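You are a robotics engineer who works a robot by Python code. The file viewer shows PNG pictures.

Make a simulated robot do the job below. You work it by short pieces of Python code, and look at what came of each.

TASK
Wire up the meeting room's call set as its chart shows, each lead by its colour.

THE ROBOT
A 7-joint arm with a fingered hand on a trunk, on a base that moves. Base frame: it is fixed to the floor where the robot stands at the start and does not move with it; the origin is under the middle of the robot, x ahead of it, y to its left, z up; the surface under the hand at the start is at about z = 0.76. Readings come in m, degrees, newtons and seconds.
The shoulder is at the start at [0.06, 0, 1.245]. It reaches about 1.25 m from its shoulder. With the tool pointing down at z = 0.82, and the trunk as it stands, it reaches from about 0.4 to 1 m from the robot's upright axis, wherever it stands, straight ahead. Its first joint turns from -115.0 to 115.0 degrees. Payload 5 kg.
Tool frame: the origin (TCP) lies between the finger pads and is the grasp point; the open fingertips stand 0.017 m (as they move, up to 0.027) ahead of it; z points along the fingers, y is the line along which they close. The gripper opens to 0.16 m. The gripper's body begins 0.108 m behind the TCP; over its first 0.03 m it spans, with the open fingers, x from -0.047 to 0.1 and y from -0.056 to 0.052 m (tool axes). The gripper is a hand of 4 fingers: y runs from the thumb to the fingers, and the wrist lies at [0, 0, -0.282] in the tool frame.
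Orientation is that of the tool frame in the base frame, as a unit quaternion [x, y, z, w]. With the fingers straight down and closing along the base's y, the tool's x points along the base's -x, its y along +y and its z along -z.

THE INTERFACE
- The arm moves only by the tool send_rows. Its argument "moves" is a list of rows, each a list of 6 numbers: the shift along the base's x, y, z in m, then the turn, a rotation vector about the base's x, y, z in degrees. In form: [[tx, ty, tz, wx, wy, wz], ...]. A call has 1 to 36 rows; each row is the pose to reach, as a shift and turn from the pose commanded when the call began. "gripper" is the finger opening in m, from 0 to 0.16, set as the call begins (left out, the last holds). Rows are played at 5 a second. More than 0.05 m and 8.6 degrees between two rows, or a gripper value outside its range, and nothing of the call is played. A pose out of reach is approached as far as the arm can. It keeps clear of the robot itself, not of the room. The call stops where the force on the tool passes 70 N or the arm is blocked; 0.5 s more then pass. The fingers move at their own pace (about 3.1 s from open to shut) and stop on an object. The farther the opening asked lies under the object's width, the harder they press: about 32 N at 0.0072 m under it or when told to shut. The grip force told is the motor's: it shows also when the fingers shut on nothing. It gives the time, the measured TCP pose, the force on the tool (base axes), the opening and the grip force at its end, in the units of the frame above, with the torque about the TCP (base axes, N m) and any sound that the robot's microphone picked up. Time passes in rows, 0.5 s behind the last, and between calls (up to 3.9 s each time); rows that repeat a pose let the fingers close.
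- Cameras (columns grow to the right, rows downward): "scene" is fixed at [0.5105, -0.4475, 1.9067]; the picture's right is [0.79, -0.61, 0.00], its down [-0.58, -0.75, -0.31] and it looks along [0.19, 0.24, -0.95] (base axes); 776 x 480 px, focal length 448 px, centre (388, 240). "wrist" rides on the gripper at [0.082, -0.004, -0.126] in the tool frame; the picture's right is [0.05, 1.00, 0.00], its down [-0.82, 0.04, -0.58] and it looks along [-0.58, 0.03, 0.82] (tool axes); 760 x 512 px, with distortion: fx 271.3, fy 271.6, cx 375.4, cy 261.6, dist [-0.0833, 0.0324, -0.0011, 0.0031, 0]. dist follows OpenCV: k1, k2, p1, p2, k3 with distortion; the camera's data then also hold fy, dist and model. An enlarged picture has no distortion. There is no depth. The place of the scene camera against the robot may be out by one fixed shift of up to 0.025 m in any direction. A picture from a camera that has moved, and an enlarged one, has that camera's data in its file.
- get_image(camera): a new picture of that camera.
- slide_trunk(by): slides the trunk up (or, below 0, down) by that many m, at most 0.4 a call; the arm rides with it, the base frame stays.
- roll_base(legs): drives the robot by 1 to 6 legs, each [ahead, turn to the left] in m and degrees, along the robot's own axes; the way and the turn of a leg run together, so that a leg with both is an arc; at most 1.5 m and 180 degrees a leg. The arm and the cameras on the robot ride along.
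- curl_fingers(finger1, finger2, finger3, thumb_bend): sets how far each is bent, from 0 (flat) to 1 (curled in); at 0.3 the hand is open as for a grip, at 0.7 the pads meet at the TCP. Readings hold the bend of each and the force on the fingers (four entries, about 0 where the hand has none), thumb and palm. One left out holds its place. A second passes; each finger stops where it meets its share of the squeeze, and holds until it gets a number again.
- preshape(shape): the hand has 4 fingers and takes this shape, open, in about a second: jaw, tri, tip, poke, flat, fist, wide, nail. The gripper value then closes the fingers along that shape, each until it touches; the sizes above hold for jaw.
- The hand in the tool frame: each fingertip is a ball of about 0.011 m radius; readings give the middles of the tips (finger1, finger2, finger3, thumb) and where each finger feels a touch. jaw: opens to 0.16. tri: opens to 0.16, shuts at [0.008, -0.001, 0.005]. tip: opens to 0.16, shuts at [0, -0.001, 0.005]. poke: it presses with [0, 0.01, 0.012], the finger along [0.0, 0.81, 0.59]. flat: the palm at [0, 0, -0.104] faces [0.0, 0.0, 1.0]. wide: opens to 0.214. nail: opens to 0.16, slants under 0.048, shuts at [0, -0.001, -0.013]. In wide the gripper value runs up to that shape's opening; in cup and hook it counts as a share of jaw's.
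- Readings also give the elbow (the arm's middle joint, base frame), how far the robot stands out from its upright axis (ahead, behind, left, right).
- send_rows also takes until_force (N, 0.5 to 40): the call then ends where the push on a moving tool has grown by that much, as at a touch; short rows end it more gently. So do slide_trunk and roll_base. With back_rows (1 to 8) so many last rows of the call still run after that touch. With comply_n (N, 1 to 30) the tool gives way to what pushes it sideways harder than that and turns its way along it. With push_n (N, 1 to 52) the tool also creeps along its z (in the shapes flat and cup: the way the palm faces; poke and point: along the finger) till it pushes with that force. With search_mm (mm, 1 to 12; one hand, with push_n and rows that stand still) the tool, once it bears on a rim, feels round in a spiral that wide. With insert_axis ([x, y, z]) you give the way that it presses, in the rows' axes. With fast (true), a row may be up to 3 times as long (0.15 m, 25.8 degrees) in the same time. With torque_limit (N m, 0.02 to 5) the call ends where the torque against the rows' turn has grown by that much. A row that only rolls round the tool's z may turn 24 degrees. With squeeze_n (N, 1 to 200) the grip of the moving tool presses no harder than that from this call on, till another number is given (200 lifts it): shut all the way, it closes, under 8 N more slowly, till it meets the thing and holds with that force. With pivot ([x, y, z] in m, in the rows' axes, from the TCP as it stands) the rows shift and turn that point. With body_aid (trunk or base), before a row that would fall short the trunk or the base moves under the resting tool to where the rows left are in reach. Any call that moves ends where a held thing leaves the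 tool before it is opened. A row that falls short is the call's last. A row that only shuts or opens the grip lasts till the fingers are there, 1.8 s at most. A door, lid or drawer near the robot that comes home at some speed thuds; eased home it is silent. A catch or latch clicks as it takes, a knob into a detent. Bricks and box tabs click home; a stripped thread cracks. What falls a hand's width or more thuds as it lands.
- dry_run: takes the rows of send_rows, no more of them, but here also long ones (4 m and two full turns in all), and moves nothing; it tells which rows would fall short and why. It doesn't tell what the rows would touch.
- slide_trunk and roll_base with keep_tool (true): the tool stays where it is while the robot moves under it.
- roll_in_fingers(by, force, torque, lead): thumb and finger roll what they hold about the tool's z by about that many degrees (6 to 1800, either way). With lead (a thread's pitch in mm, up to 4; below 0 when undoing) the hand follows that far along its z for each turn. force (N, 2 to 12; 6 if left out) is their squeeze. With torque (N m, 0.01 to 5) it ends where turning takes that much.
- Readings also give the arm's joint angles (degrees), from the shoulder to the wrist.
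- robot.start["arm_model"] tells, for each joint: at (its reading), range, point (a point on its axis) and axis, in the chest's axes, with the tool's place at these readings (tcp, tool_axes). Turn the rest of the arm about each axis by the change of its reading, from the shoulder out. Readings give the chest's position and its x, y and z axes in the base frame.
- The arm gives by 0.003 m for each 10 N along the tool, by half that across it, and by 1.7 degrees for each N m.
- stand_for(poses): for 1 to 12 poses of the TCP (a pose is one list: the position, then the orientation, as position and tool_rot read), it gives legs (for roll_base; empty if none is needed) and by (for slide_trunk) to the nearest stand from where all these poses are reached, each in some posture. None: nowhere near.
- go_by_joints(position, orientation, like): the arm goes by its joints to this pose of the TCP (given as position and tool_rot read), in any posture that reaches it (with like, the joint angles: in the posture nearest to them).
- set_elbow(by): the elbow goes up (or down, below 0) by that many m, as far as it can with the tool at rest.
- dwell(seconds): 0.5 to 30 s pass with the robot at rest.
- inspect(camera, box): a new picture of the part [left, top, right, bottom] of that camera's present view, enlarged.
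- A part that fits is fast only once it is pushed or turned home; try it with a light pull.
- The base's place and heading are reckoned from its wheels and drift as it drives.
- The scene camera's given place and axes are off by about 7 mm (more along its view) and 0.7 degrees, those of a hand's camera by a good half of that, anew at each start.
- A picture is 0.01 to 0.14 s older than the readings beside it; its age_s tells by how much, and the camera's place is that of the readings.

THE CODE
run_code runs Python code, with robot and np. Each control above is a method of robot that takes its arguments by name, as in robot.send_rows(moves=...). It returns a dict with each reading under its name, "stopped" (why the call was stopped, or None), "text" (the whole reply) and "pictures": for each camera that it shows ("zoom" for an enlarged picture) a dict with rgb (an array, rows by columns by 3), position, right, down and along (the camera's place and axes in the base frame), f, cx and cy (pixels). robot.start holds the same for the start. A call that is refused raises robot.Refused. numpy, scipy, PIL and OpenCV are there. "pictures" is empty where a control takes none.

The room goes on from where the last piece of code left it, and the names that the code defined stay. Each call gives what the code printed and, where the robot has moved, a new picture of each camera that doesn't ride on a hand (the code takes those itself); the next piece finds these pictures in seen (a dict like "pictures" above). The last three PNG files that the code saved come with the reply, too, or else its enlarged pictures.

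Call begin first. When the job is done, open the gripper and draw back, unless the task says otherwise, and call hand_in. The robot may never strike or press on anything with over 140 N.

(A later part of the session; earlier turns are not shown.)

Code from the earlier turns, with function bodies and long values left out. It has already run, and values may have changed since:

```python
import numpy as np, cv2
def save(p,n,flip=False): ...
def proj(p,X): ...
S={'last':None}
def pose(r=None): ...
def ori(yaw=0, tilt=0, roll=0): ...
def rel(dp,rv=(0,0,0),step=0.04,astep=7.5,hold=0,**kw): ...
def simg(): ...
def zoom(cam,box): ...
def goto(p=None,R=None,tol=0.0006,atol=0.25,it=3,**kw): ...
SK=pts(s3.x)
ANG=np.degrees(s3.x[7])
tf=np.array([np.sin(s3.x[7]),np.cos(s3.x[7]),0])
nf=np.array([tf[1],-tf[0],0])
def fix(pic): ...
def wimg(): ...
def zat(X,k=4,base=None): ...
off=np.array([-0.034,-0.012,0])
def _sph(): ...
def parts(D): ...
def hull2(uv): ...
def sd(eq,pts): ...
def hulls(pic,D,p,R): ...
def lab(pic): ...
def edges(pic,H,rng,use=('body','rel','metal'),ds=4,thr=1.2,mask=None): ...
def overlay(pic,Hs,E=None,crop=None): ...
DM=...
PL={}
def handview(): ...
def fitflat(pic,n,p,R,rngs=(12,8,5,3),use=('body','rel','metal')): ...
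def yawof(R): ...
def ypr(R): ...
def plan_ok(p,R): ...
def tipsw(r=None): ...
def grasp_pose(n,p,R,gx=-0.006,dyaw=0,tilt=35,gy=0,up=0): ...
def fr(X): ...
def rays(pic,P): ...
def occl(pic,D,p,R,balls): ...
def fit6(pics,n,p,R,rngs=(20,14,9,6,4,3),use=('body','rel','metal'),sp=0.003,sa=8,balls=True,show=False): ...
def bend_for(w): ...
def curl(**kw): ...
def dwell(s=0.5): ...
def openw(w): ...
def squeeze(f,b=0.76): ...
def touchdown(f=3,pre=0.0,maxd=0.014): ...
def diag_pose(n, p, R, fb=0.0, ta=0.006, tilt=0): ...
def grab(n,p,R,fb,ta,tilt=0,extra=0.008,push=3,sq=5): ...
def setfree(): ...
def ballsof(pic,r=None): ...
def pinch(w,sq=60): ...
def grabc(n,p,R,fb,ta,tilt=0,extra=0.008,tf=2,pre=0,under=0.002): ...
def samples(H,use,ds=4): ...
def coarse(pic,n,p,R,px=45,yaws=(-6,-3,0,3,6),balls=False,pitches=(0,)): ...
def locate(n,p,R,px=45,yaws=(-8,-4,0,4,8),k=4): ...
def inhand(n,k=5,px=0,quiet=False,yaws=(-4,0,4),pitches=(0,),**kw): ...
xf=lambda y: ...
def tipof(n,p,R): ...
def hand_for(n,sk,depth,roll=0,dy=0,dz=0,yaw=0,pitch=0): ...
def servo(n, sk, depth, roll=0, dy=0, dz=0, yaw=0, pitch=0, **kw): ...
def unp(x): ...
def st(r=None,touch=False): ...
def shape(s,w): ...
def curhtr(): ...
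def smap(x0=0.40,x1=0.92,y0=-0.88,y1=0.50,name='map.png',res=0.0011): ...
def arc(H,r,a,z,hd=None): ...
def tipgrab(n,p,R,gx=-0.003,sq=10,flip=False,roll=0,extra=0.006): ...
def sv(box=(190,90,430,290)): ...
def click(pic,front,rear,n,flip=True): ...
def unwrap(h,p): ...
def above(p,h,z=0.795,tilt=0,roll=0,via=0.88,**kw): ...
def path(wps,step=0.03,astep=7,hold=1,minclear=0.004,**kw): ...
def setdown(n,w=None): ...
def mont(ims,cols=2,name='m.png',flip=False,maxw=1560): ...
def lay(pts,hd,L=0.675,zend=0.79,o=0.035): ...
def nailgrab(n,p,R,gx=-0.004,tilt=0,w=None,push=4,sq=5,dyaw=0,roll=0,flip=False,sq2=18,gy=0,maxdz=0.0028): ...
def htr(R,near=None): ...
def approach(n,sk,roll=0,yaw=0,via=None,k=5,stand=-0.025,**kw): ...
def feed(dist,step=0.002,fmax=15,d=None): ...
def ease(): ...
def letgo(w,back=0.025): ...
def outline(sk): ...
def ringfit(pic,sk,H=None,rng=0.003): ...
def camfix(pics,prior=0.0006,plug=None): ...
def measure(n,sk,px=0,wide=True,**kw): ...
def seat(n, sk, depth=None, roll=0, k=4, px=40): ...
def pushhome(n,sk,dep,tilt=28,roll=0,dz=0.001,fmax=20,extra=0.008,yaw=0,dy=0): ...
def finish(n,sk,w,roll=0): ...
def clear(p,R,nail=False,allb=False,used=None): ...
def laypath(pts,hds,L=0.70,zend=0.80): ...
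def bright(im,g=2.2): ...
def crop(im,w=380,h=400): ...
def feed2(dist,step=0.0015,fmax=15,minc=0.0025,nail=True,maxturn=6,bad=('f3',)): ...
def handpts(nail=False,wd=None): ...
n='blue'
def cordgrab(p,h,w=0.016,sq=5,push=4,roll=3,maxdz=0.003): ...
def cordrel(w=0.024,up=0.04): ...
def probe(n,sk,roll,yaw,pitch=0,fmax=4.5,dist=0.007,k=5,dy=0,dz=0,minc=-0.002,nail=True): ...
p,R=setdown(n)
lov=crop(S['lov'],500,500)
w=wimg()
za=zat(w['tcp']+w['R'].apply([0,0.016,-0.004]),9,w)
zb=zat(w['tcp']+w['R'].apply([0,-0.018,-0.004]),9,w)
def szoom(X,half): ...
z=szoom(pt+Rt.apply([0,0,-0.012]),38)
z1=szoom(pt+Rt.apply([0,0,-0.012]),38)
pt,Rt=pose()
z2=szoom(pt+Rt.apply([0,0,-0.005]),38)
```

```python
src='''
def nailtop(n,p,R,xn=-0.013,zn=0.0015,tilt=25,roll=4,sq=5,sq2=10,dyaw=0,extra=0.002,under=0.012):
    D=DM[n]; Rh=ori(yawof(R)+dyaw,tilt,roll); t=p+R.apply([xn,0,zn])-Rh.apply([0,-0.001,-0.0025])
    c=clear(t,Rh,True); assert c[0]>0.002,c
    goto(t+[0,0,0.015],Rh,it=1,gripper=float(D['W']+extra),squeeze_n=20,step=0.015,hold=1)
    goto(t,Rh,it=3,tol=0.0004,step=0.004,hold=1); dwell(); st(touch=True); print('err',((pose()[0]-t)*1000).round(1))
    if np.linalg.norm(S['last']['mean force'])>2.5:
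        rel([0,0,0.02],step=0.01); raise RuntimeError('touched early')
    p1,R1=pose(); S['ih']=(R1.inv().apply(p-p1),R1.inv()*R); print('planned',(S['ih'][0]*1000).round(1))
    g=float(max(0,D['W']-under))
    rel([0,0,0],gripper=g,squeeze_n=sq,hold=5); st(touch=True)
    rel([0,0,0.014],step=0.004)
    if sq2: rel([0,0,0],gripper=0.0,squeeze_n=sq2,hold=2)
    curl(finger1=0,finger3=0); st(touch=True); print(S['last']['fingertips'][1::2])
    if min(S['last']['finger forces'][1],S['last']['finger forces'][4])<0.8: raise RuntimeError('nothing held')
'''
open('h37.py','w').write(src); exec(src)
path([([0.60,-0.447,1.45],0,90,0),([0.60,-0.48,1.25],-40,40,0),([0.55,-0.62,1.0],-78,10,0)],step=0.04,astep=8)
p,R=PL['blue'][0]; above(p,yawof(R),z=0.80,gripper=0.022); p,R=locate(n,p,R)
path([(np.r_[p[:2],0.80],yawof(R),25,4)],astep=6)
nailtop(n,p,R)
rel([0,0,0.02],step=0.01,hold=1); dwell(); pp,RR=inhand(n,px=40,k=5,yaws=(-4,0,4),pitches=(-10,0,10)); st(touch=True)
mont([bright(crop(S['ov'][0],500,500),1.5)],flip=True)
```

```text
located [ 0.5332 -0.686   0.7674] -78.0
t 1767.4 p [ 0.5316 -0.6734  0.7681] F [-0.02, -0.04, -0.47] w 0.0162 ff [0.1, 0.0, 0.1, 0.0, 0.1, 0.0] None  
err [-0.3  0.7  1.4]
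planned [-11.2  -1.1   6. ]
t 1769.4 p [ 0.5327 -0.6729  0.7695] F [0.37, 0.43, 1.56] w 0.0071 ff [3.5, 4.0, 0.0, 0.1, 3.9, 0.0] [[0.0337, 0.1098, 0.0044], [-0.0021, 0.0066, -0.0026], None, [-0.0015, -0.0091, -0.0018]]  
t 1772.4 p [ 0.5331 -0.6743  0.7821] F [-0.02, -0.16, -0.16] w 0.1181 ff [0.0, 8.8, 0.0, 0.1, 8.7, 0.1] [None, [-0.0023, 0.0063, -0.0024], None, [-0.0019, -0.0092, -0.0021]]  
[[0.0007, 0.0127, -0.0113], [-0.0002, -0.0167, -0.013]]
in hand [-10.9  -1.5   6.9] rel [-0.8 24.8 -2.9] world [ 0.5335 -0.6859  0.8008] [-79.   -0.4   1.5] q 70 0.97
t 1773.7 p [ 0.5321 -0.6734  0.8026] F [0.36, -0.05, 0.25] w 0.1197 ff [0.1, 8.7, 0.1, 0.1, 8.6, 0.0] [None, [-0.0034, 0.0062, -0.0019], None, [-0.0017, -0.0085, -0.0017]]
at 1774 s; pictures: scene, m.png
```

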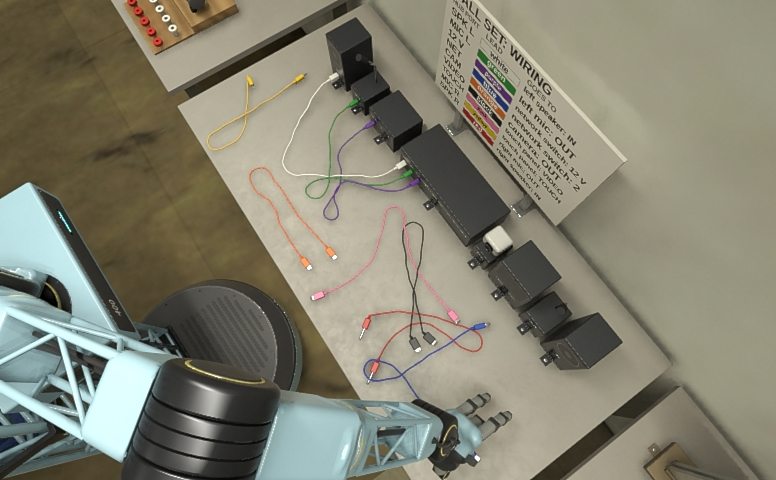

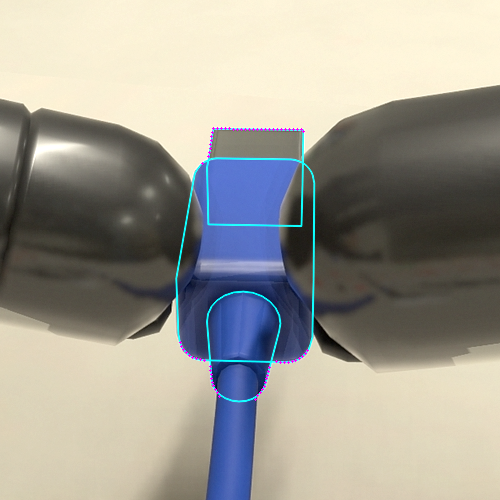

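```python
src='''
def handpts(nail=False,wd=None):
    P=[];N=[]; ft=np.array(S['last']['fingertips']); a=ft[1][1]-0.011; b=ft[3][1]+0.013
    if S.get('wd') is not None: a=S['wd']/2; b=-S['wd']/2
    def cap(nm,pts,r):
        for a_,b_ in zip(pts[:-1],pts[1:]):
            for s in np.linspace(0,1,9): P.append(np.r_[np.array(a_)*(1-s)+np.array(b_)*s,r]); N.append(nm)
    for nm,x in (('f1',.03),('f3',-.03)): cap(nm,[(x,.035,-.115),(x,.078,-.066),(x,.106,-.035),(x,.125,-.014)],.0113)
    if nail:
        cap('f2',[(0,.035,-.115),(0,.056+a*.6,-.057),(0,.0387+a,-.0206),(0,.011+a,-.012)],.0102); cap('th',[(0,-.04,-.112),(0,-.069+b*.6,-.057),(0,-.042+b,-.021),(0,-.013+b,-.0138)],.0125)
        cap('f2n',[(-.006,.005+a,-.0025),(.006,.005+a,-.0025)],.001); cap('thn',[(-.007,-.007+b,-.0025),(.007,-.007+b,-.0025)],.001)
    else:
        cap('f2',[(0,.035,-.115),(0,.049+a*.6,-.052),(0,.034+a,-.0115),(0,.011+a,.006)],.0102); cap('th',[(0,-.04,-.112),(0,-.057+b*.6,-.052),(0,-.032+b,-.018),(0,-.013+b,.004)],.0125)
    for z in (-.123,-.15):
        for x in (-.035,.035): cap('palm',[(x,-.042,z),(x,.04,z)],.015)
    cap('cam',[(.04,0,-.14),(.088,0,-.135)],.018); cap('wrist',[(0,0,-.18),(0,0,-.29)],.055)
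    return np.array(P),N
'''
open('h38.py','w').write(src); exec(src)
for sk in ('h4','sw2'):
  for dep in (0.004,0.008,DM[n]['ml']):
    t,Rh=hand_for(n,sk,dep,0); print(sk,round(dep,3),np.round(htr(Rh),1),clear(t,Rh,True,True))
rel([0,0,0.15],step=0.02,hold=1); dwell(5); pp,RR=inhand(n,k=5); st(touch=True)
rel([0,0,0],gripper=0.0,squeeze_n=16,hold=2); curl(finger1=0,finger3=0); st(touch=True); pp,RR=inhand(n,k=5)
dwell(8); pp,RR=inhand(n,k=5); st(touch=True)
mont([bright(crop(S['ov'][0],500,500),1.5)],flip=True)
```

```text
h4 0.004 [-2.6 24.8  2.5] [(0.0047, 'f2', 'plug h3'), (0.0048, 'f3', 'hub'), (0.0181, 'f2', 'plug h2'), (0.0209, 'f3', 'plug h1')]
h4 0.008 [-2.6 24.8  2.5] [(0.0009, 'f3', 'hub'), (0.0039, 'f2', 'plug h3'), (0.0159, 'f2', 'plug h2'), (0.0209, 'f3', 'plug h1')]
h4 0.013 [-2.6 24.8  2.5] [(-0.0035, 'f3', 'hub'), (0.0012, 'f2', 'plug h3'), (0.014, 'f2', 'plug h2'), (0.0188, 'f1', 'plug h1')]
sw2 0.004 [-2.6 24.8  2.5] [(0.0044, 'f3', 'micL'), (0.0136, 'f3', 'sw'), (0.0212, 'th', 'plug h1'), (0.0219, 'f2', 'plug sw12')]
sw2 0.008 [-2.6 24.8  2.5] [(0.0004, 'f3', 'micL'), (0.0102, 'f3', 'sw'), (0.0193, 'th', 'plug h1'), (0.0201, 'f2', 'plug sw12')]
sw2 0.013 [-2.6 24.8  2.5] [(-0.0042, 'f3', 'micL'), (0.0063, 'f3', 'sw'), (0.0176, 'th', 'plug h1'), (0.0185, 'f2', 'plug sw12')]
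in hand [-10.9  -1.5   6.6] rel [-0.6 24.3 -1.6] world [ 0.5332 -0.6873  0.9515] [-78.8  -0.9   2.7] q 72 0.97
t 1781.0 p [ 0.5321 -0.6747  0.9524] F [0.0, -0.13, -0.2] w 0.1198 ff [0.1, 8.7, 0.0, 0.0, 8.6, 0.0] [None, [-0.0032, 0.0068, -0.0024], None, [-0.0019, -0.0089, -0.0027]]  
t 1782.9 p [ 0.5321 -0.6747  0.9525] F [0.03, 0.03, -0.09] w 0.1252 ff [0.0, 13.9, 0.0, 0.0, 13.8, 0.1] [None, [-0.0041, 0.0057, -0.0024], None, [-0.0039, -0.0089, -0.0008]]  
in hand [-10.9  -1.2   6.7] rel [-0.4 23.8 -1.1] world [ 0.5335 -0.6873  0.9515] [-78.6  -1.4   3.1] q 73 0.96
in hand [-10.9  -1.2   6.7] rel [-0.4 23.8 -1. ] world [ 0.5335 -0.6873  0.9515] [-78.6  -1.4   3.2] q 73 0.96
t 1790.9 p [ 0.5321 -0.6747  0.9525] F [-0.06, 0.02, -0.27] w 0.1245 ff [0.0, 13.9, 0.0, 0.1, 13.8, 0.1] [None, [-0.0038, 0.0058, -0.002], None, [-0.0027, -0.0089, -0.0013]]
at 1791 s; pictures: scene, m.png
```

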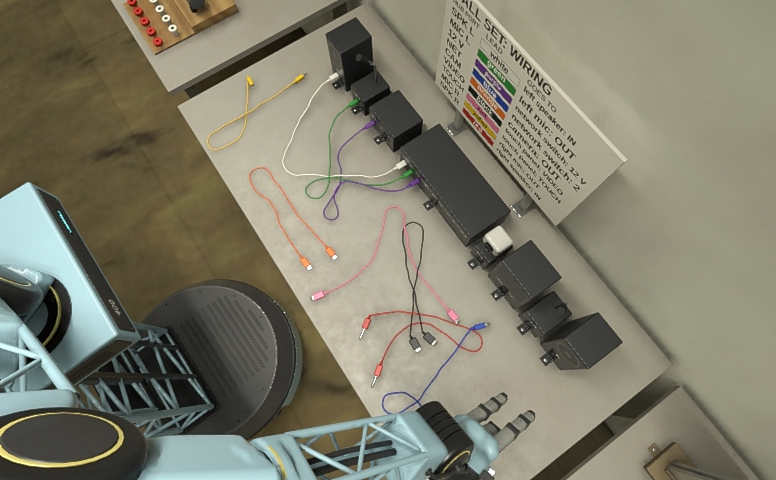

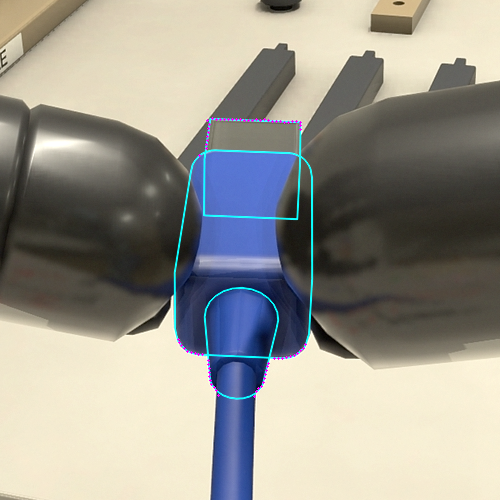

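```python
path([([0.55,-0.60,1.25],-60,24,2),([0.55,-0.60,1.49],-40,24,2)],step=0.025,astep=6); dwell(2); st(touch=True)
path([([0.54,-0.63,1.46],-40,24,2),([0.56,-0.56,1.36],-30,24,2),([0.62,-0.36,1.12],-15,24,2),([0.72,-0.15,0.90],-3,24,1)],step=0.018,astep=5); dwell(); st(touch=True)
pp,RR=inhand(n,px=30,k=5)
ims=approach(n,'h4',roll=0,yaw=0,k=5); mont([bright(i,1.6) for i in ims],flip=True); print(clear(*pose(),True,True))
```

```text
t 1799.1 p [ 0.5498 -0.5991  1.4895] F [-0.03, 0.07, -0.18] w 0.1244 ff [0.0, 13.7, 0.0, 0.0, 13.7, 0.0] [None, [-0.0031, 0.0056, -0.0014], None, [-0.003, -0.0089, -0.0009]]  
t 1811.8 p [ 0.7201 -0.1491  0.8993] F [0.02, -0.23, 0.41] w 0.1244 ff [0.0, 13.5, 0.0, 0.0, 13.6, 0.0] [None, [-0.0033, 0.0064, -0.0014], None, [-0.0027, -0.0087, -0.002]]  
in hand [-10.8  -1.1   6.1] rel [-0.2 22.3 -1. ] world [ 0.7327 -0.1513  0.8978] [-3.2 -1.7 -0.1] q 78 0.97
t 1814.7 p [ 0.7977 -0.1201  0.8027] F [0.06, 0.16, -0.37] w 0.1244 ff [0.0, 13.6, 0.0, 0.0, 13.5, 0.0]   
tip [-24.5  -1.1   0.5] ypr [ 0.1 -0.2  0.2] ih [-11.2  -1.1   6.6] [-0.2 22.3 -0.9] cam [-0.9 -0.7  0.8] ['h4', 'h5'] q 76 0.99
tip [-6.7  0.   0.4] ypr [0.2 0.3 0.1] ih [-10.8  -1.    6. ] [ 0.  22.4 -1.1] cam [0.1 0.3 0.1] ['h4'] q 77 0.9
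tip [-4.4  0.5  0.7] ypr [-0.3  0.4 -0.2] ih [-9.9 -1.1  4.7] [ 0.  23.  -1.2] cam [-0.1  0.7 -0.2] ['h4'] q 76 0.95
t 1817.7 p [ 0.8172 -0.1208  0.8025] F [-0.01, -0.18, -0.17] w 0.1244 ff [0.1, 13.5, 0.0, 0.0, 13.6, 0.1]   
[(0.0045, 'f2', 'plug h3'), (0.0087, 'f3', 'hub'), (0.0179, 'f2', 'plug h2'), (0.018, 'f3', 'plug h1')]
at 1818 s; pictures: scene, m.png
```

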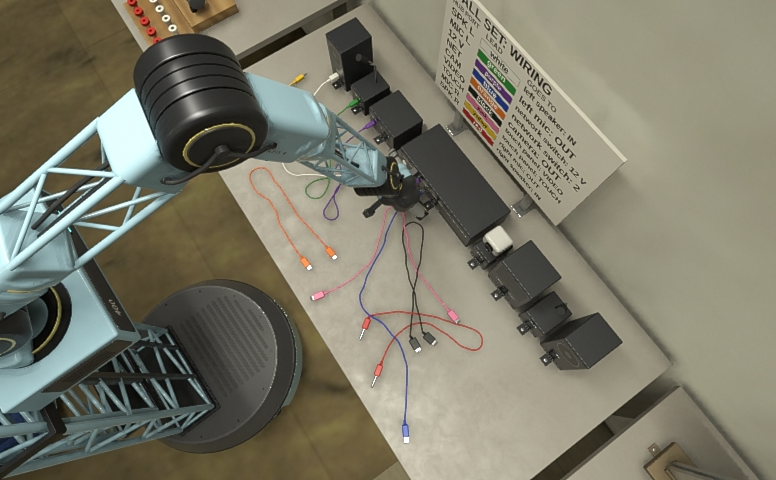

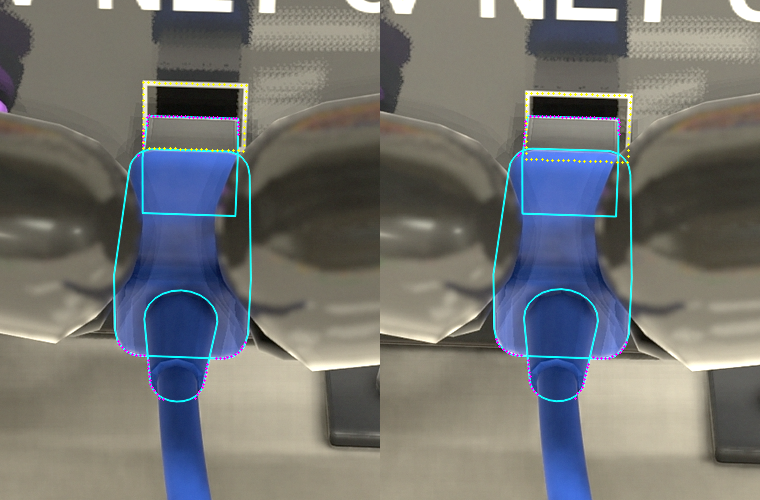

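```python
rel(-tf*0.0004,hold=2); p0=pose()[0]
ok=feed(0.010,step=0.001,fmax=8); st(touch=True); print((pose()[0]-p0)@nf, clear(*pose(),True,True))
z=zat(SK['h4']-nf*0.008,6); mont([bright(crop(z['rgb'],500,500),1.6)],flip=True)
```

```text
1.0:-0.5(-0.1,0.2) | 2.0:0.3(0.0,0.2) | 3.0:-0.2(-0.2,0.2) | 4.0:0.2(0.1,-0.4) | 5.0:0.2(0.2,0.5) | 6.0:1.5(0.5,0.5) | 7.0:2.5(-0.1,0.3) | 8.0:3.4(0.5,0.2) | 9.0:4.0(-0.3,-0.1) | 10.0:2.9(-0.0,0.2)
t 1827.3 p [ 0.8274 -0.1215  0.8035] F [-2.93, 0.15, 0.18] w 0.1245 ff [0.0, 14.6, 0.0, 0.0, 14.3, 0.1]   
t 1827.3 p [ 0.8274 -0.1215  0.8035] F [-2.93, 0.15, 0.18] w 0.1245 ff [0.0, 14.6, 0.0, 0.0, 14.3, 0.1] [None, [-0.0035, 0.006, -0.002], None, [-0.0032, -0.0089, -0.001]]  
0.010217625691422294 [(-0.0009, 'f3', 'hub'), (0.0042, 'f2', 'plug h3'), (0.0154, 'f2', 'plug h2'), (0.0187, 'f3', 'plug h1')]
at 1827 s; pictures: scene, m.png
```

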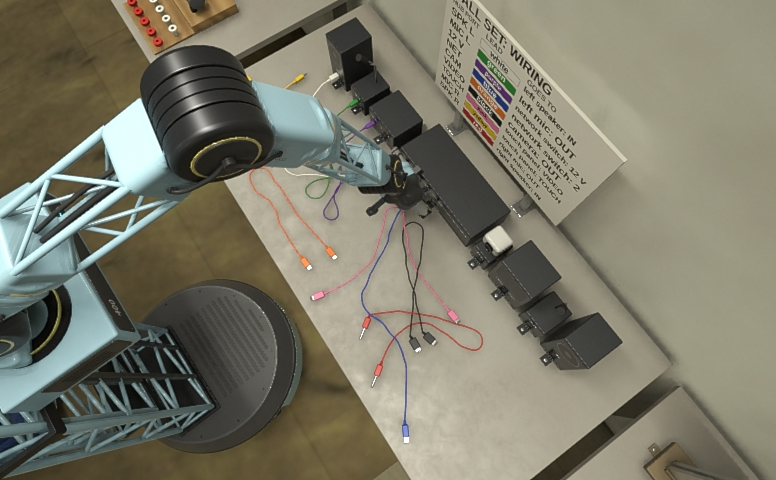

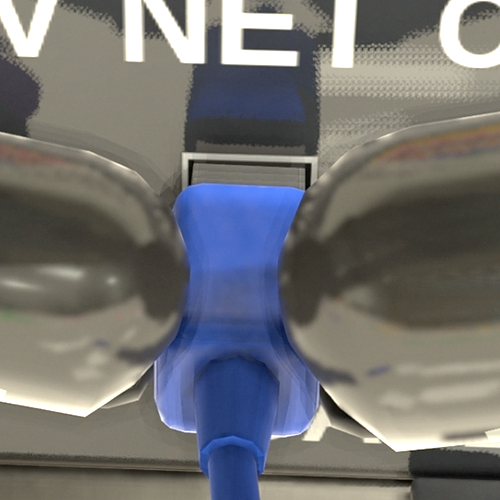

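```python
ease(); letgo(0.017); st(touch=True)
path([([0.77,-0.12,0.85],-3.3,15,0)],step=0.015,gripper=0.03); dwell()
dep,_=seat(n,'h4',0.007,0); mont([bright(crop(S['ov'][0],500,500),1.6)],flip=True)
```

```text
t 1828.4 p [ 0.8272 -0.122   0.8034] F [0.46, 1.32, 0.25] w 0.1245 ff [0.0, 14.4, 0.0, 0.1, 13.1, 0.1]   
t 1830.3 p [ 0.8252 -0.123   0.8021] F [0.13, 0.21, -0.16] w 0.0161 ff [0.1, 0.0, 0.0, 0.0, 0.0, 0.0]   
t 1832.5 p [ 0.792  -0.1214  0.8393] F [-0.2, 0.2, 0.1] w 0.0161 ff [0.0, 0.0, 0.0, 0.1, 0.0, 0.0] None  
h4 depth 4.8 of 12.6 ypr [2.  0.7 2.9] off [-0.  0.] q 74 []
at 1834 s; pictures: scene, m.png
```

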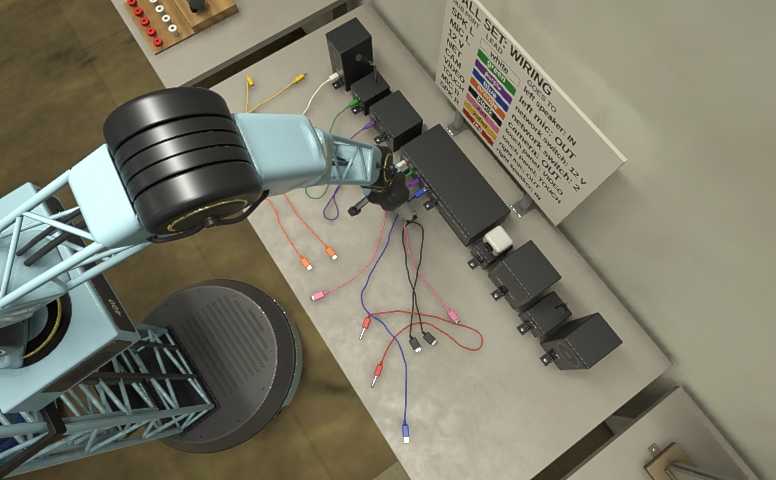

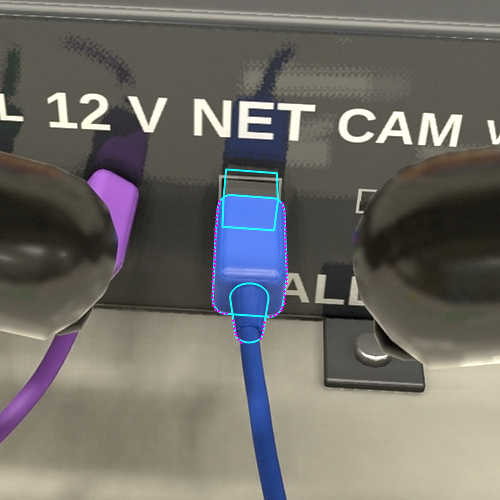

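```python
path([([0.77,-0.12,0.87],-3.3,25,4)],step=0.015); shape('tip',0.012)
ok=pushhome(n,'h4',0.005,roll=5,fmax=17); print(ok); mont([bright(i,1.5) for i in S['pims']],flip=True)
```

```text
clear at home (-0.0034, 'f2', 'plug h3')
Traceback (most recent call last):
  File "code161", line 2, in <module>
    ok=pushhome(n,'h4',0.005,roll=5,fmax=17); print(ok); mont([bright(i,1.5) for i in S['pims']],flip=True)
AssertionError
at 1840 s; pictures: scene
```

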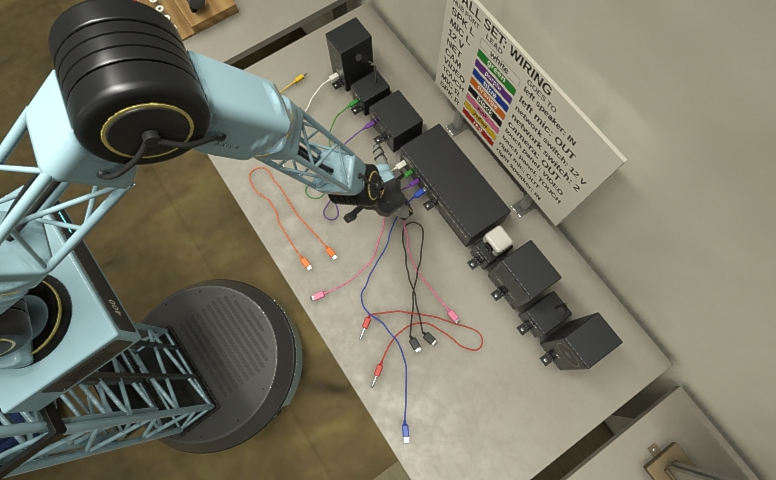

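```python
src='''
def pushhome(n,sk,dep,tilt=28,roll=0,dz=0.001,fmax=20,extra=0.008,yaw=0,dy=0,dry=False,minc=-0.001):
    D=DM[n]; Rh=ori(-ANG+yaw,tilt,roll); back=D['L']+D['ml']-dep+0.0135
    c=SK[sk]-nf*back+[0,0,dz]+tf*dy; t=c-Rh.apply([0,-0.001,0.005])
    S['wd']=0.005; cl=clear(t+nf*(D['ml']-dep+0.005),Rh,False,True); S['wd']=0.012; c2=clear(t,Rh); S['wd']=None
    print('tilt',tilt,'roll',roll,'clear at home',cl[:2],'at start',c2)
    if dry: return
    assert cl[0][0]>minc and c2[0]>minc
    path([(t+[0,0,0.028],-ANG+yaw,tilt,roll)],step=0.015,gripper=0.012); dwell()
    w=wimg(); d,ms=camfix([zat(SK[sk]+tf*s,3,w) for s in (-0.06,0.06)]); pt=w['tcp']+d
    rel(t-pt,(Rh*w['R'].inv()).as_rotvec(degrees=True),step=0.005,hold=3); st(touch=True); ims=[crop(zat(c,4)['rgb'],380,500)]; S['pims']=ims
    if np.linalg.norm(S['last']['mean force'])>2.5: mont(ims,flip=True); raise RuntimeError('touched on the way down')
    rel([0,0,0],gripper=0.004,squeeze_n=8,hold=3); curl(finger1=0,finger3=0); st(touch=True)
    ok=feed(D['ml']-dep+0.006+extra,fmax=fmax); ims.append(crop(zat(SK[sk]-nf*0.03,4)['rgb'],380,500))
    return ok
'''
open('h39.py','w').write(src); exec(src)
for ti,ro in ((28,0),(28,6),(28,12),(22,6),(22,12),(35,12)): pushhome(n,'h4',0.005,tilt=ti,roll=ro,dry=True)
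```

```text
tilt 28 roll 0 clear at home [(-0.0038, 'f2', 'plug h3'), (0.008, 'f3', 'hub')] at start (-0.0026, 'f2', 'plug h3')
tilt 28 roll 6 clear at home [(-0.0011, 'f2', 'plug h3'), (0.0076, 'f3', 'hub')] at start (-0.001, 'f2', 'plug h3')
tilt 28 roll 12 clear at home [(0.0011, 'f2', 'plug h3'), (0.0118, 'f3', 'hub')] at start (0.0008, 'f2', 'plug h3')
tilt 22 roll 6 clear at home [(-0.0009, 'f2', 'plug h3'), (0.0045, 'f3', 'hub')] at start (-0.0011, 'f2', 'plug h3')
tilt 22 roll 12 clear at home [(0.0014, 'f2', 'plug h3'), (0.0081, 'f3', 'hub')] at start (0.0008, 'f2', 'plug h3')
tilt 35 roll 12 clear at home [(0.0009, 'f2', 'plug h3'), (0.0161, 'f3', 'hub')] at start (0.0008, 'f2', 'plug h3')
at 1840 s; pictures: none, as the robot has not moved
```

```python
ok=pushhome(n,'h4',0.005,roll=16,fmax=17,dz=0.0003); print(ok); mont([bright(i,1.5) for i in S['pims']],flip=True)
```

```text
tilt 28 roll 16 clear at home [(0.0021, 'f2', 'plug h3'), (0.0167, 'f3', 'hub')] at start (0.0015, 'f2', 'plug h3')
t 1843.8 p [ 0.8102 -0.1218  0.805 ] F [-0.13, 0.23, 0.02] w 0.0125 ff [0.0, 0.0, 0.1, 0.0, 0.1, 0.1] None  
t 1847.0 p [ 0.8099 -0.1218  0.805 ] F [-0.82, 0.03, -0.02] w 0.1308 ff [0.0, 0.6, 0.1, 0.0, 0.3, 0.1] [None, [-0.0038, 0.0007, 0.0092], None, [-0.0042, -0.0044, 0.0079]]  
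2.0:2.3(0.4,0.0) | 4.0:4.4(0.0,-0.1) | 6.0:4.3(0.1,-0.1) | 8.0:4.3(-0.0,-0.2) | 10.0:5.7(0.1,0.2) | 12.0:8.5(0.1,0.6) | 14.0:11.3(-0.2,1.2) | 16.0:14.4(0.5,1.8) | 18.0:10.6(0.1,1.5) snap
t 1857.6 p [ 0.8222 -0.1238  0.8055] F [-10.56, 0.71, 1.49] w 0.1303 ff [0.0, 7.3, 0.0, 0.0, 5.1, 0.0]   snap
True
at 1858 s; pictures: scene, m.png
```

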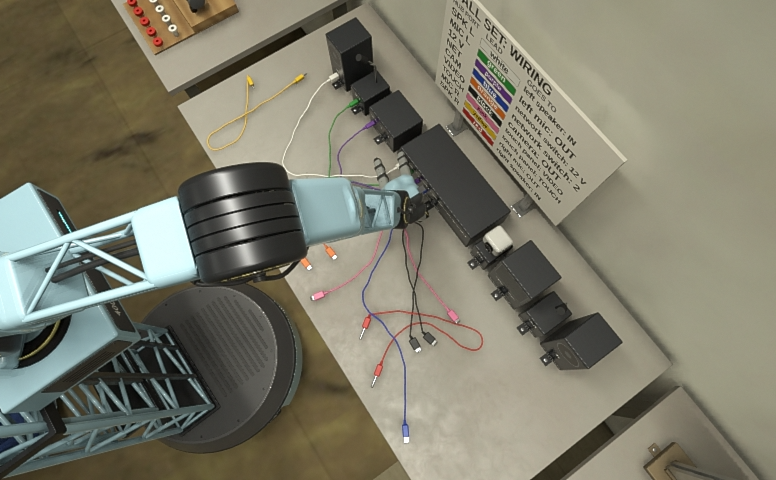

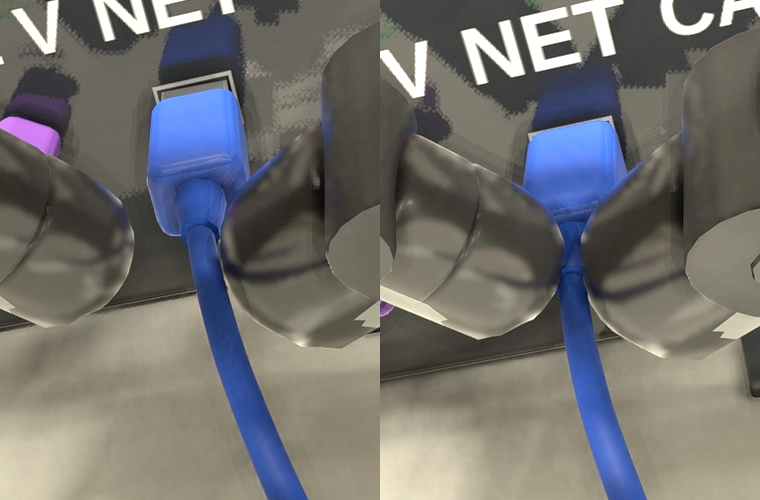

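```python
finish(n,'h4',0.011); st(touch=True)
path([([0.77,-0.12,0.85],-3.3,15,0)],step=0.015,gripper=0.03); dwell()
dep,_=seat(n,'h4',None,0); im=bright(crop(S['ov'][0],500,500),1.5)
s=simg(); s['position']=s['position']+off
p,R=click(s,(406,438),(406,427),n,flip=False); print(p,yawof(R))
path([([0.66,-0.25,0.95],-50,0,0)],step=0.035); shape('nail',0.022)
above(p,yawof(R),z=0.81); p,R=locate(n,p,R,px=80,yaws=(-16,-8,0,8,16))
mont([im,crop(S['lov'],500,500)],flip=True)
```

```text
1.5:14.7(-0.3,1.6)
t 1858.7 p [ 0.8226 -0.1235  0.8057] F [-14.66, 0.5, 1.55] w 0.1303 ff [0.0, 8.5, 0.0, 0.0, 7.0, 0.1]   
t 1861.8 p [ 0.8223 -0.123   0.8067] F [0.36, -1.51, 1.15] w 0.1309 ff [0.0, 2.2, 0.1, 0.0, 2.6, 0.0]   
t 1863.0 p [ 0.8208 -0.1219  0.8065] F [0.19, -0.57, 0.24] w 0.0113 ff [0.1, 0.0, 0.1, 0.0, 0.0, 0.0]   
t 1865.5 p [ 0.784  -0.1257  0.8404] F [-0.2, 0.5, -0.4] w 0.0112 ff [0.1, 0.0, 0.0, 0.1, 0.1, 0.0] None  
h4 depth 10.1 of 12.6 ypr [-0.1  0.6  0.6] off [-0.   1.4] q 72 ['h5', 'h9']
[ 0.4444 -0.5703  0.7674] -128.29655469461449
located [ 0.4451 -0.5666  0.7674] -123.4
at 1878 s; pictures: scene, m.png
```

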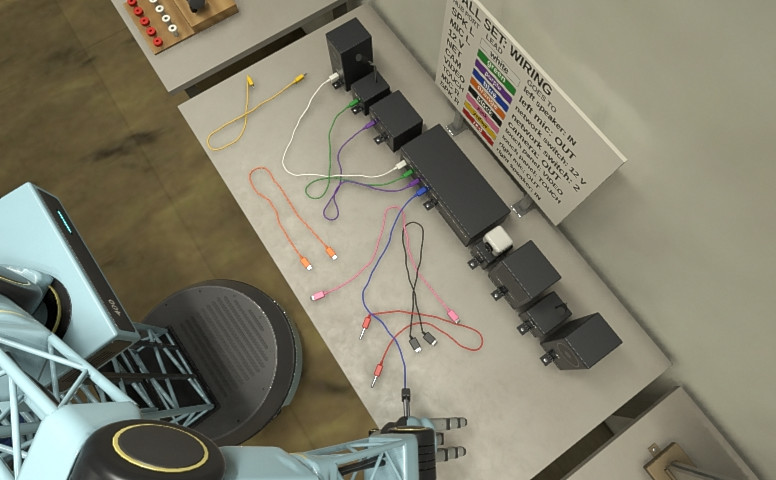

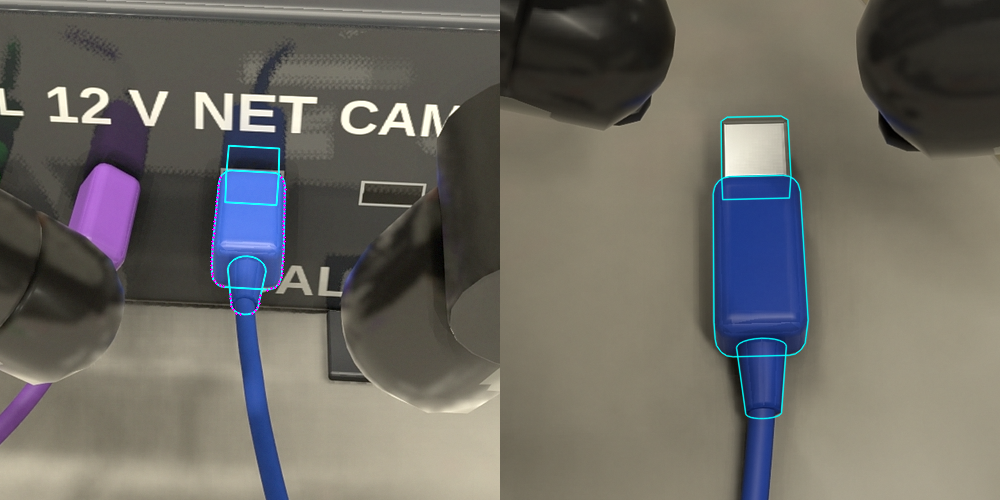

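```python
path([(np.r_[p[:2],0.805],yawof(R),34,6)],astep=6)
nailtop(n,p,R,xn=-0.0135,zn=0.0008,tilt=34,roll=6,sq2=16)
rel([0,0,0.02],step=0.01,hold=1); dwell(); pp,RR=inhand(n,px=40,k=5,yaws=(-4,0,4),pitches=(-10,0,10)); st(touch=True)
mont([bright(crop(S['ov'][0],500,500),1.5)],flip=True)
for dep in (0.004,0.008,0.012):
    t,Rh=hand_for(n,'sw2',dep,0); print(round(dep,3),np.round(htr(Rh),1),clear(t,Rh,True,True))
```

```text
t 1887.2 p [ 0.4534 -0.5576  0.7659] F [0.04, 0.11, 0.13] w 0.0163 ff [0.0, 0.0, 0.0, 0.1, 0.1, 0.0] None  
err [ 0.6 -0.4 -0.4]
planned [-10.9  -1.8   5.4]
t 1889.1 p [ 0.4544 -0.5578  0.7665] F [0.81, -0.33, 1.1] w 0.0067 ff [3.6, 4.0, 0.0, 0.0, 4.2, 0.0] [[0.0347, 0.1119, 0.0009], [-0.0037, 0.0051, -0.0011], None, [-0.0038, -0.0093, -0.0016]]  
t 1892.1 p [ 0.4539 -0.5571  0.7804] F [-0.12, 0.07, -0.12] w 0.1254 ff [0.0, 12.7, 0.1, 0.1, 12.8, 0.0] [None, [-0.0037, 0.0057, -0.0011], None, [-0.0038, -0.0088, -0.0027]]  
[[0.0001, 0.0129, -0.0105], [0.0003, -0.017, -0.0141]]
in hand [-12.2  -1.7   8. ] rel [-2.7 33.5 -5. ] world [ 0.4418 -0.5685  0.7991] [-125.4   -0.3    2.4] q 48 0.98
t 1893.4 p [ 0.4516 -0.5575  0.7986] F [0.06, -0.1, 0.0] w 0.1276 ff [0.1, 12.6, 0.0, 0.0, 12.7, 0.1] [None, [-0.0041, 0.0064, -0.0021], None, [-0.0035, -0.009, -0.0022]]  
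0.004 [-1.1 33.7  3.5] [(0.0136, 'f3', 'micL'), (0.0208, 'th', 'plug h1'), (0.0225, 'f2', 'plug sw12'), (0.0227, 'f3', 'sw')]
0.008 [-1.1 33.7  3.5] [(0.0096, 'f3', 'micL'), (0.0187, 'th', 'plug h1'), (0.0192, 'f3', 'sw'), (0.0221, 'f2', 'plug sw12')]
0.012 [-1.1 33.7  3.5] [(0.0056, 'f3', 'micL'), (0.0157, 'f3', 'sw'), (0.0166, 'th', 'plug h1'), (0.02, 'f2', 'plug sw12')]
at 1893 s; pictures: scene, m.png
```

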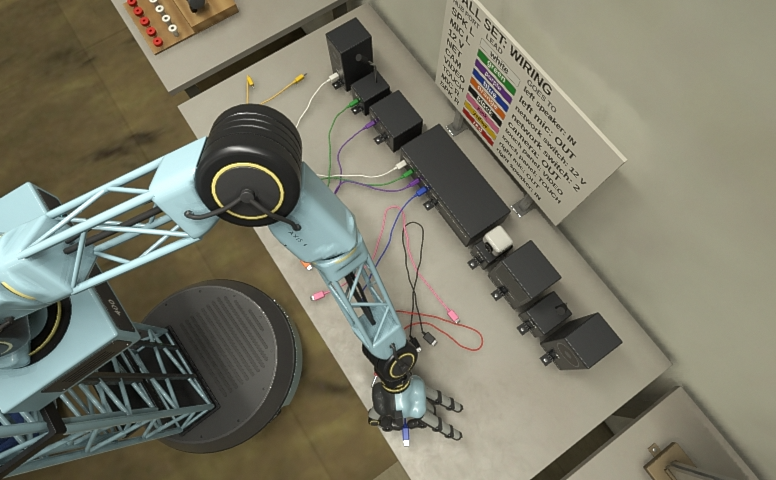

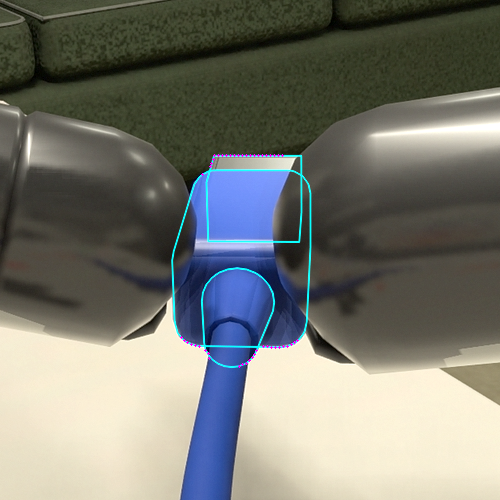

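```python
path([([0.48,-0.52,0.95],-110,34,5),([0.55,-0.35,1.15],-70,34,4),([0.60,-0.12,1.22],-25,34,4),([0.62,0.04,1.08],-2,34,4),([0.72,0.055,0.88],-1,34,3.5)],step=0.02,astep=5); dwell(); st(touch=True)
pp,RR=inhand(n,px=25,k=6); ih0=S['ih']
ims=approach(n,'sw2',roll=0,yaw=0,k=6); mont([bright(i,1.6) for i in ims],flip=True); print(clear(*pose(),True,True))
```

```text
t 1908.6 p [0.7216 0.0549 0.8822] F [-0.22, -0.4, -0.27] w 0.1275 ff [0.0, 12.6, 0.1, 0.0, 12.4, 0.0] [None, [-0.0036, 0.0061, -0.0018], None, [-0.004, -0.0083, -0.0017]]  
in hand [-11.6  -1.5   6.5] rel [-1.9 32.7 -3.6] world [0.7349 0.053  0.8829] [-3. -1.  1.] q 59 0.97
t 1911.3 p [0.8036 0.059  0.7993] F [-0.03, 0.43, 0.06] w 0.1275 ff [0.0, 12.5, 0.1, 0.0, 12.4, 0.0]   
tip [-25.4   0.7  -0.5] ypr [-0.1 -0.6 -0.6] ih [-12.2  -1.5   7.1] [-2.  32.2 -4.5] cam [-0.1 -0.3 -0.2] ['sw2'] q 63 0.86
tip [-5.7 -0.1  0.6] ypr [0.4 0.1 0.9] ih [-12.2  -1.4   7.4] [-1.4 32.4 -3. ] cam [-0.1 -0.5 -0.3] ['sw2'] q 62 0.92
tip [-3.4  1.2  0.6] ypr [0.  0.  0.3] ih [-11.9  -1.5   6.9] [-1.8 32.6 -3. ] cam [0. 0. 0.] [] q 60 0.95
t 1914.0 p [0.8264 0.0579 0.8014] F [0.14, -0.06, 0.0] w 0.1275 ff [0.0, 12.4, 0.0, 0.0, 12.4, 0.1]   
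[(0.0183, 'f3', 'micL'), (0.0225, 'f2', 'plug sw12'), (0.0233, 'f3', 'plug micL'), (0.0252, 'th', 'plug h1')]
at 1914 s; pictures: scene, m.png
```

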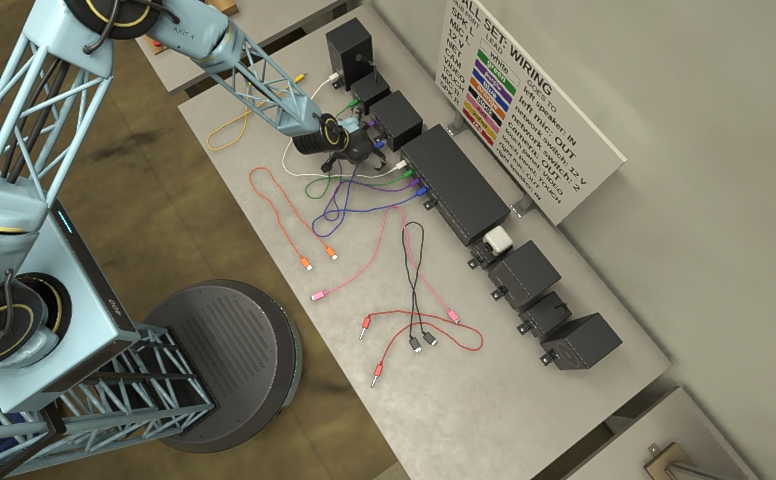

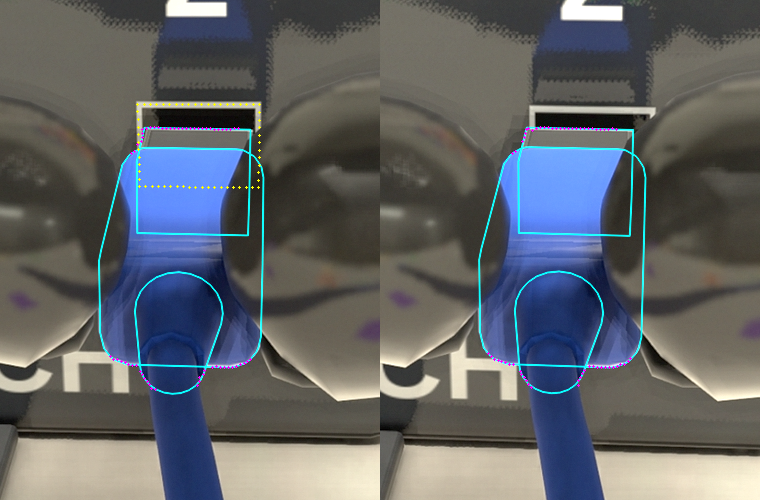

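```python
rel(-tf*0.0013+nf*0.001+[0,0,-0.0002],hold=3); z=zat(SK['sw2']-nf*0.008,8); im=bright(crop(z['rgb'],500,500),1.6); p0=pose()[0]
ok=feed(0.010,step=0.00125,fmax=7); st(touch=True); print((pose()[0]-p0)@nf, clear(*pose(),True,True))
z=zat(SK['sw2']-nf*0.008,8); mont([im,bright(crop(z['rgb'],500,500),1.6)],flip=True)
```

```text
1.2:0.1(0.5,0.0) | 2.5:-0.0(0.1,0.2) | 3.8:0.0(0.3,-0.2) | 5.0:0.7(0.5,-0.2) | 6.2:1.3(0.5,-0.5) | 7.5:2.5(-0.2,-0.2) | 8.8:3.4(0.2,0.3) | 10.0:2.6(-0.2,-0.2)
t 1923.7 p [0.8354 0.0555 0.8007] F [-2.61, -0.03, -0.23] w 0.1276 ff [0.1, 13.5, 0.1, 0.1, 13.7, 0.0]   
t 1923.7 p [0.8354 0.0555 0.8007] F [-2.61, -0.03, -0.23] w 0.1276 ff [0.1, 13.5, 0.1, 0.1, 13.7, 0.0] [None, [-0.0038, 0.0062, -0.0017], None, [-0.0033, -0.0086, -0.0022]]  
0.008497399481110893 [(0.0092, 'f3', 'micL'), (0.0189, 'f3', 'sw'), (0.0195, 'th', 'plug h1'), (0.0212, 'f2', 'plug sw12')]
at 1924 s; pictures: scene, m.png
```

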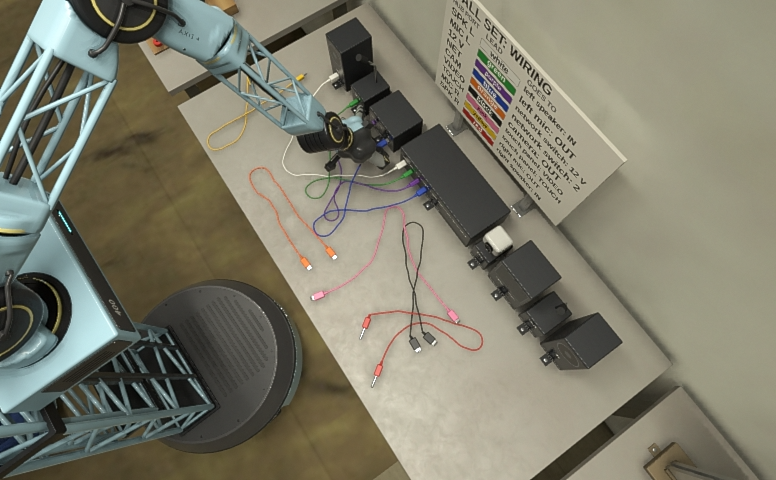

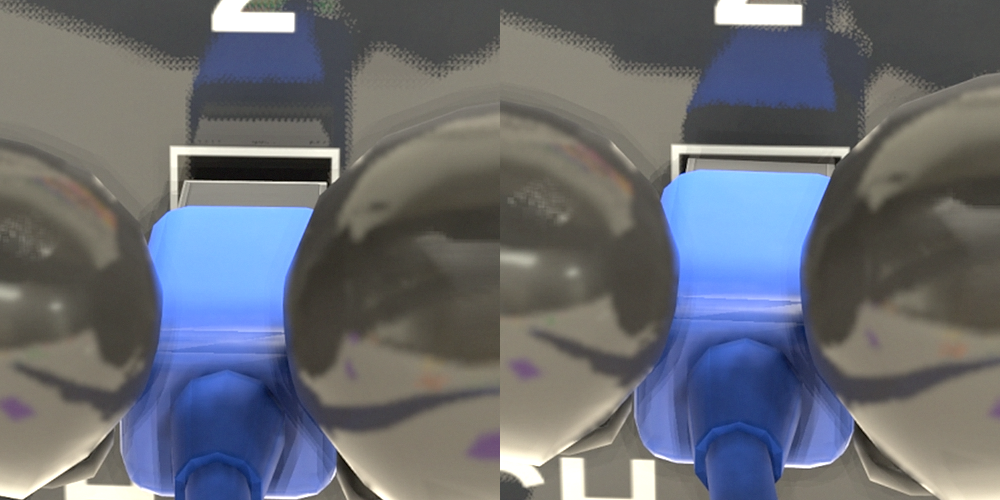

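```python
ok=feed2(0.012,fmax=16,minc=0.001,maxturn=1.5); print(ok)
z=zat(SK['sw2']-nf*0.008,6); mont([bright(crop(z['rgb'],500,500),1.6)],flip=True)
```

```text
1.5/0.0:4.7(-0.3,0.0) | 3.0/0.0:6.0(-0.1,0.4) | 4.5/0.0:8.3(-0.8,0.9) | 6.0/0.0:9.9(-0.7,1.8) | 7.5/0.0:12.0(0.3,0.7) | 9.0/0.0:9.7(-0.8,1.0) snap
t 1930.3 p [0.8423 0.0544 0.7994] F [-9.75, -0.25, 1.04] w 0.1275 ff [0.0, 16.7, 0.0, 0.0, 17.6, 0.1] [None, [-0.0043, 0.0058, -0.0029], None, [-0.0033, -0.0085, -0.0025]]  snap
[(0.002, 'f3', 'micL'), (0.0122, 'f3', 'sw'), (0.0154, 'th', 'plug h1'), (0.0182, 'f2', 'plug sw12')]
True
at 1930 s; pictures: scene, m.png
```

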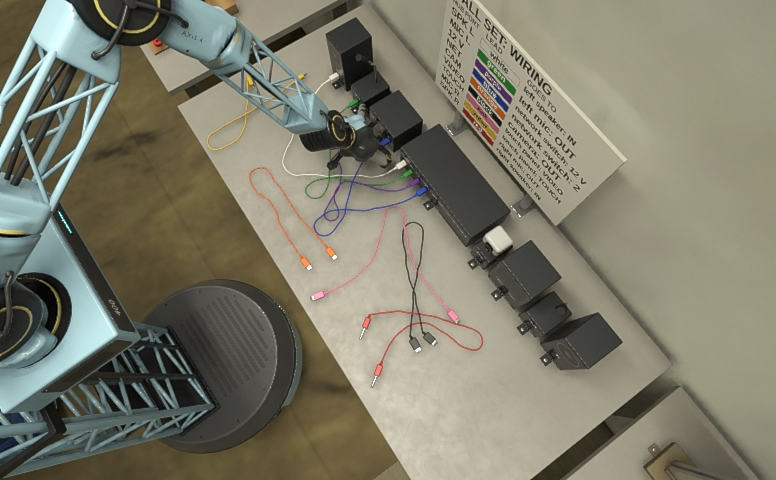

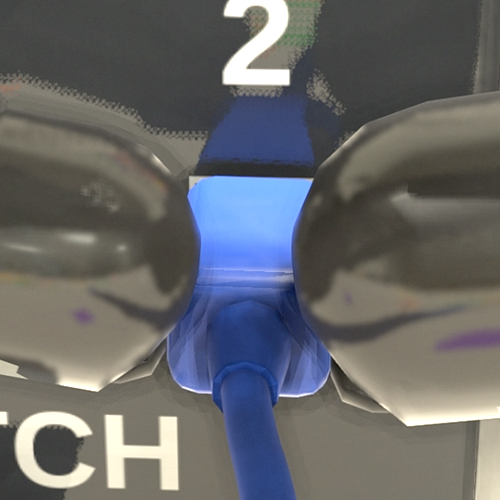

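```python
finish(n,'sw2',0.017); st(touch=True)
path([([0.77,0.055,0.85],-3.3,15,0)],step=0.015,gripper=0.04); dwell()
dep,_=seat(n,'sw2',None,0); z=zat(SK['sw1']-nf*0.01,3); mont([bright(crop(S['ov'][0],500,500),1.5),bright(crop(z['rgb'],700,500),1.5)],flip=True)
path([([0.62,0.15,1.05],-3.3,0,0),([0.45,0.45,1.1],20,0,0)],step=0.04); smap()
s=zoom('scene',[300,190,510,400]); save(s['rgb'],'z.png')
```

```text
1.5:9.3(-0.5,1.3) | 3.0:13.4(-0.0,0.7)
t 1932.7 p [0.8443 0.0551 0.8003] F [-13.4, 0.77, 0.66] w 0.1275 ff [0.0, 17.5, 0.1, 0.1, 17.7, 0.1]   
t 1934.9 p [0.844  0.055  0.7998] F [0.69, 1.3, 1.32] w 0.1275 ff [0.1, 15.5, 0.0, 0.0, 14.0, 0.1]   
t 1937.0 p [0.8426 0.0548 0.7994] F [0.06, 0.55, 0.39] w 0.0171 ff [0.1, 0.0, 0.1, 0.0, 0.0, 0.0]   
t 1939.4 p [0.8046 0.0551 0.8338] F [-0.1, 0.6, -0.6] w 0.0171 ff [0.1, 0.0, 0.0, 0.0, 0.0, 0.1] None  
sw2 depth 12.1 of 12.6 ypr [1.5 0.2 1.4] off [-0.1  0. ] q 68 ['sw1']
at 1945 s; pictures: scene, m.png, map.png, z.png
```

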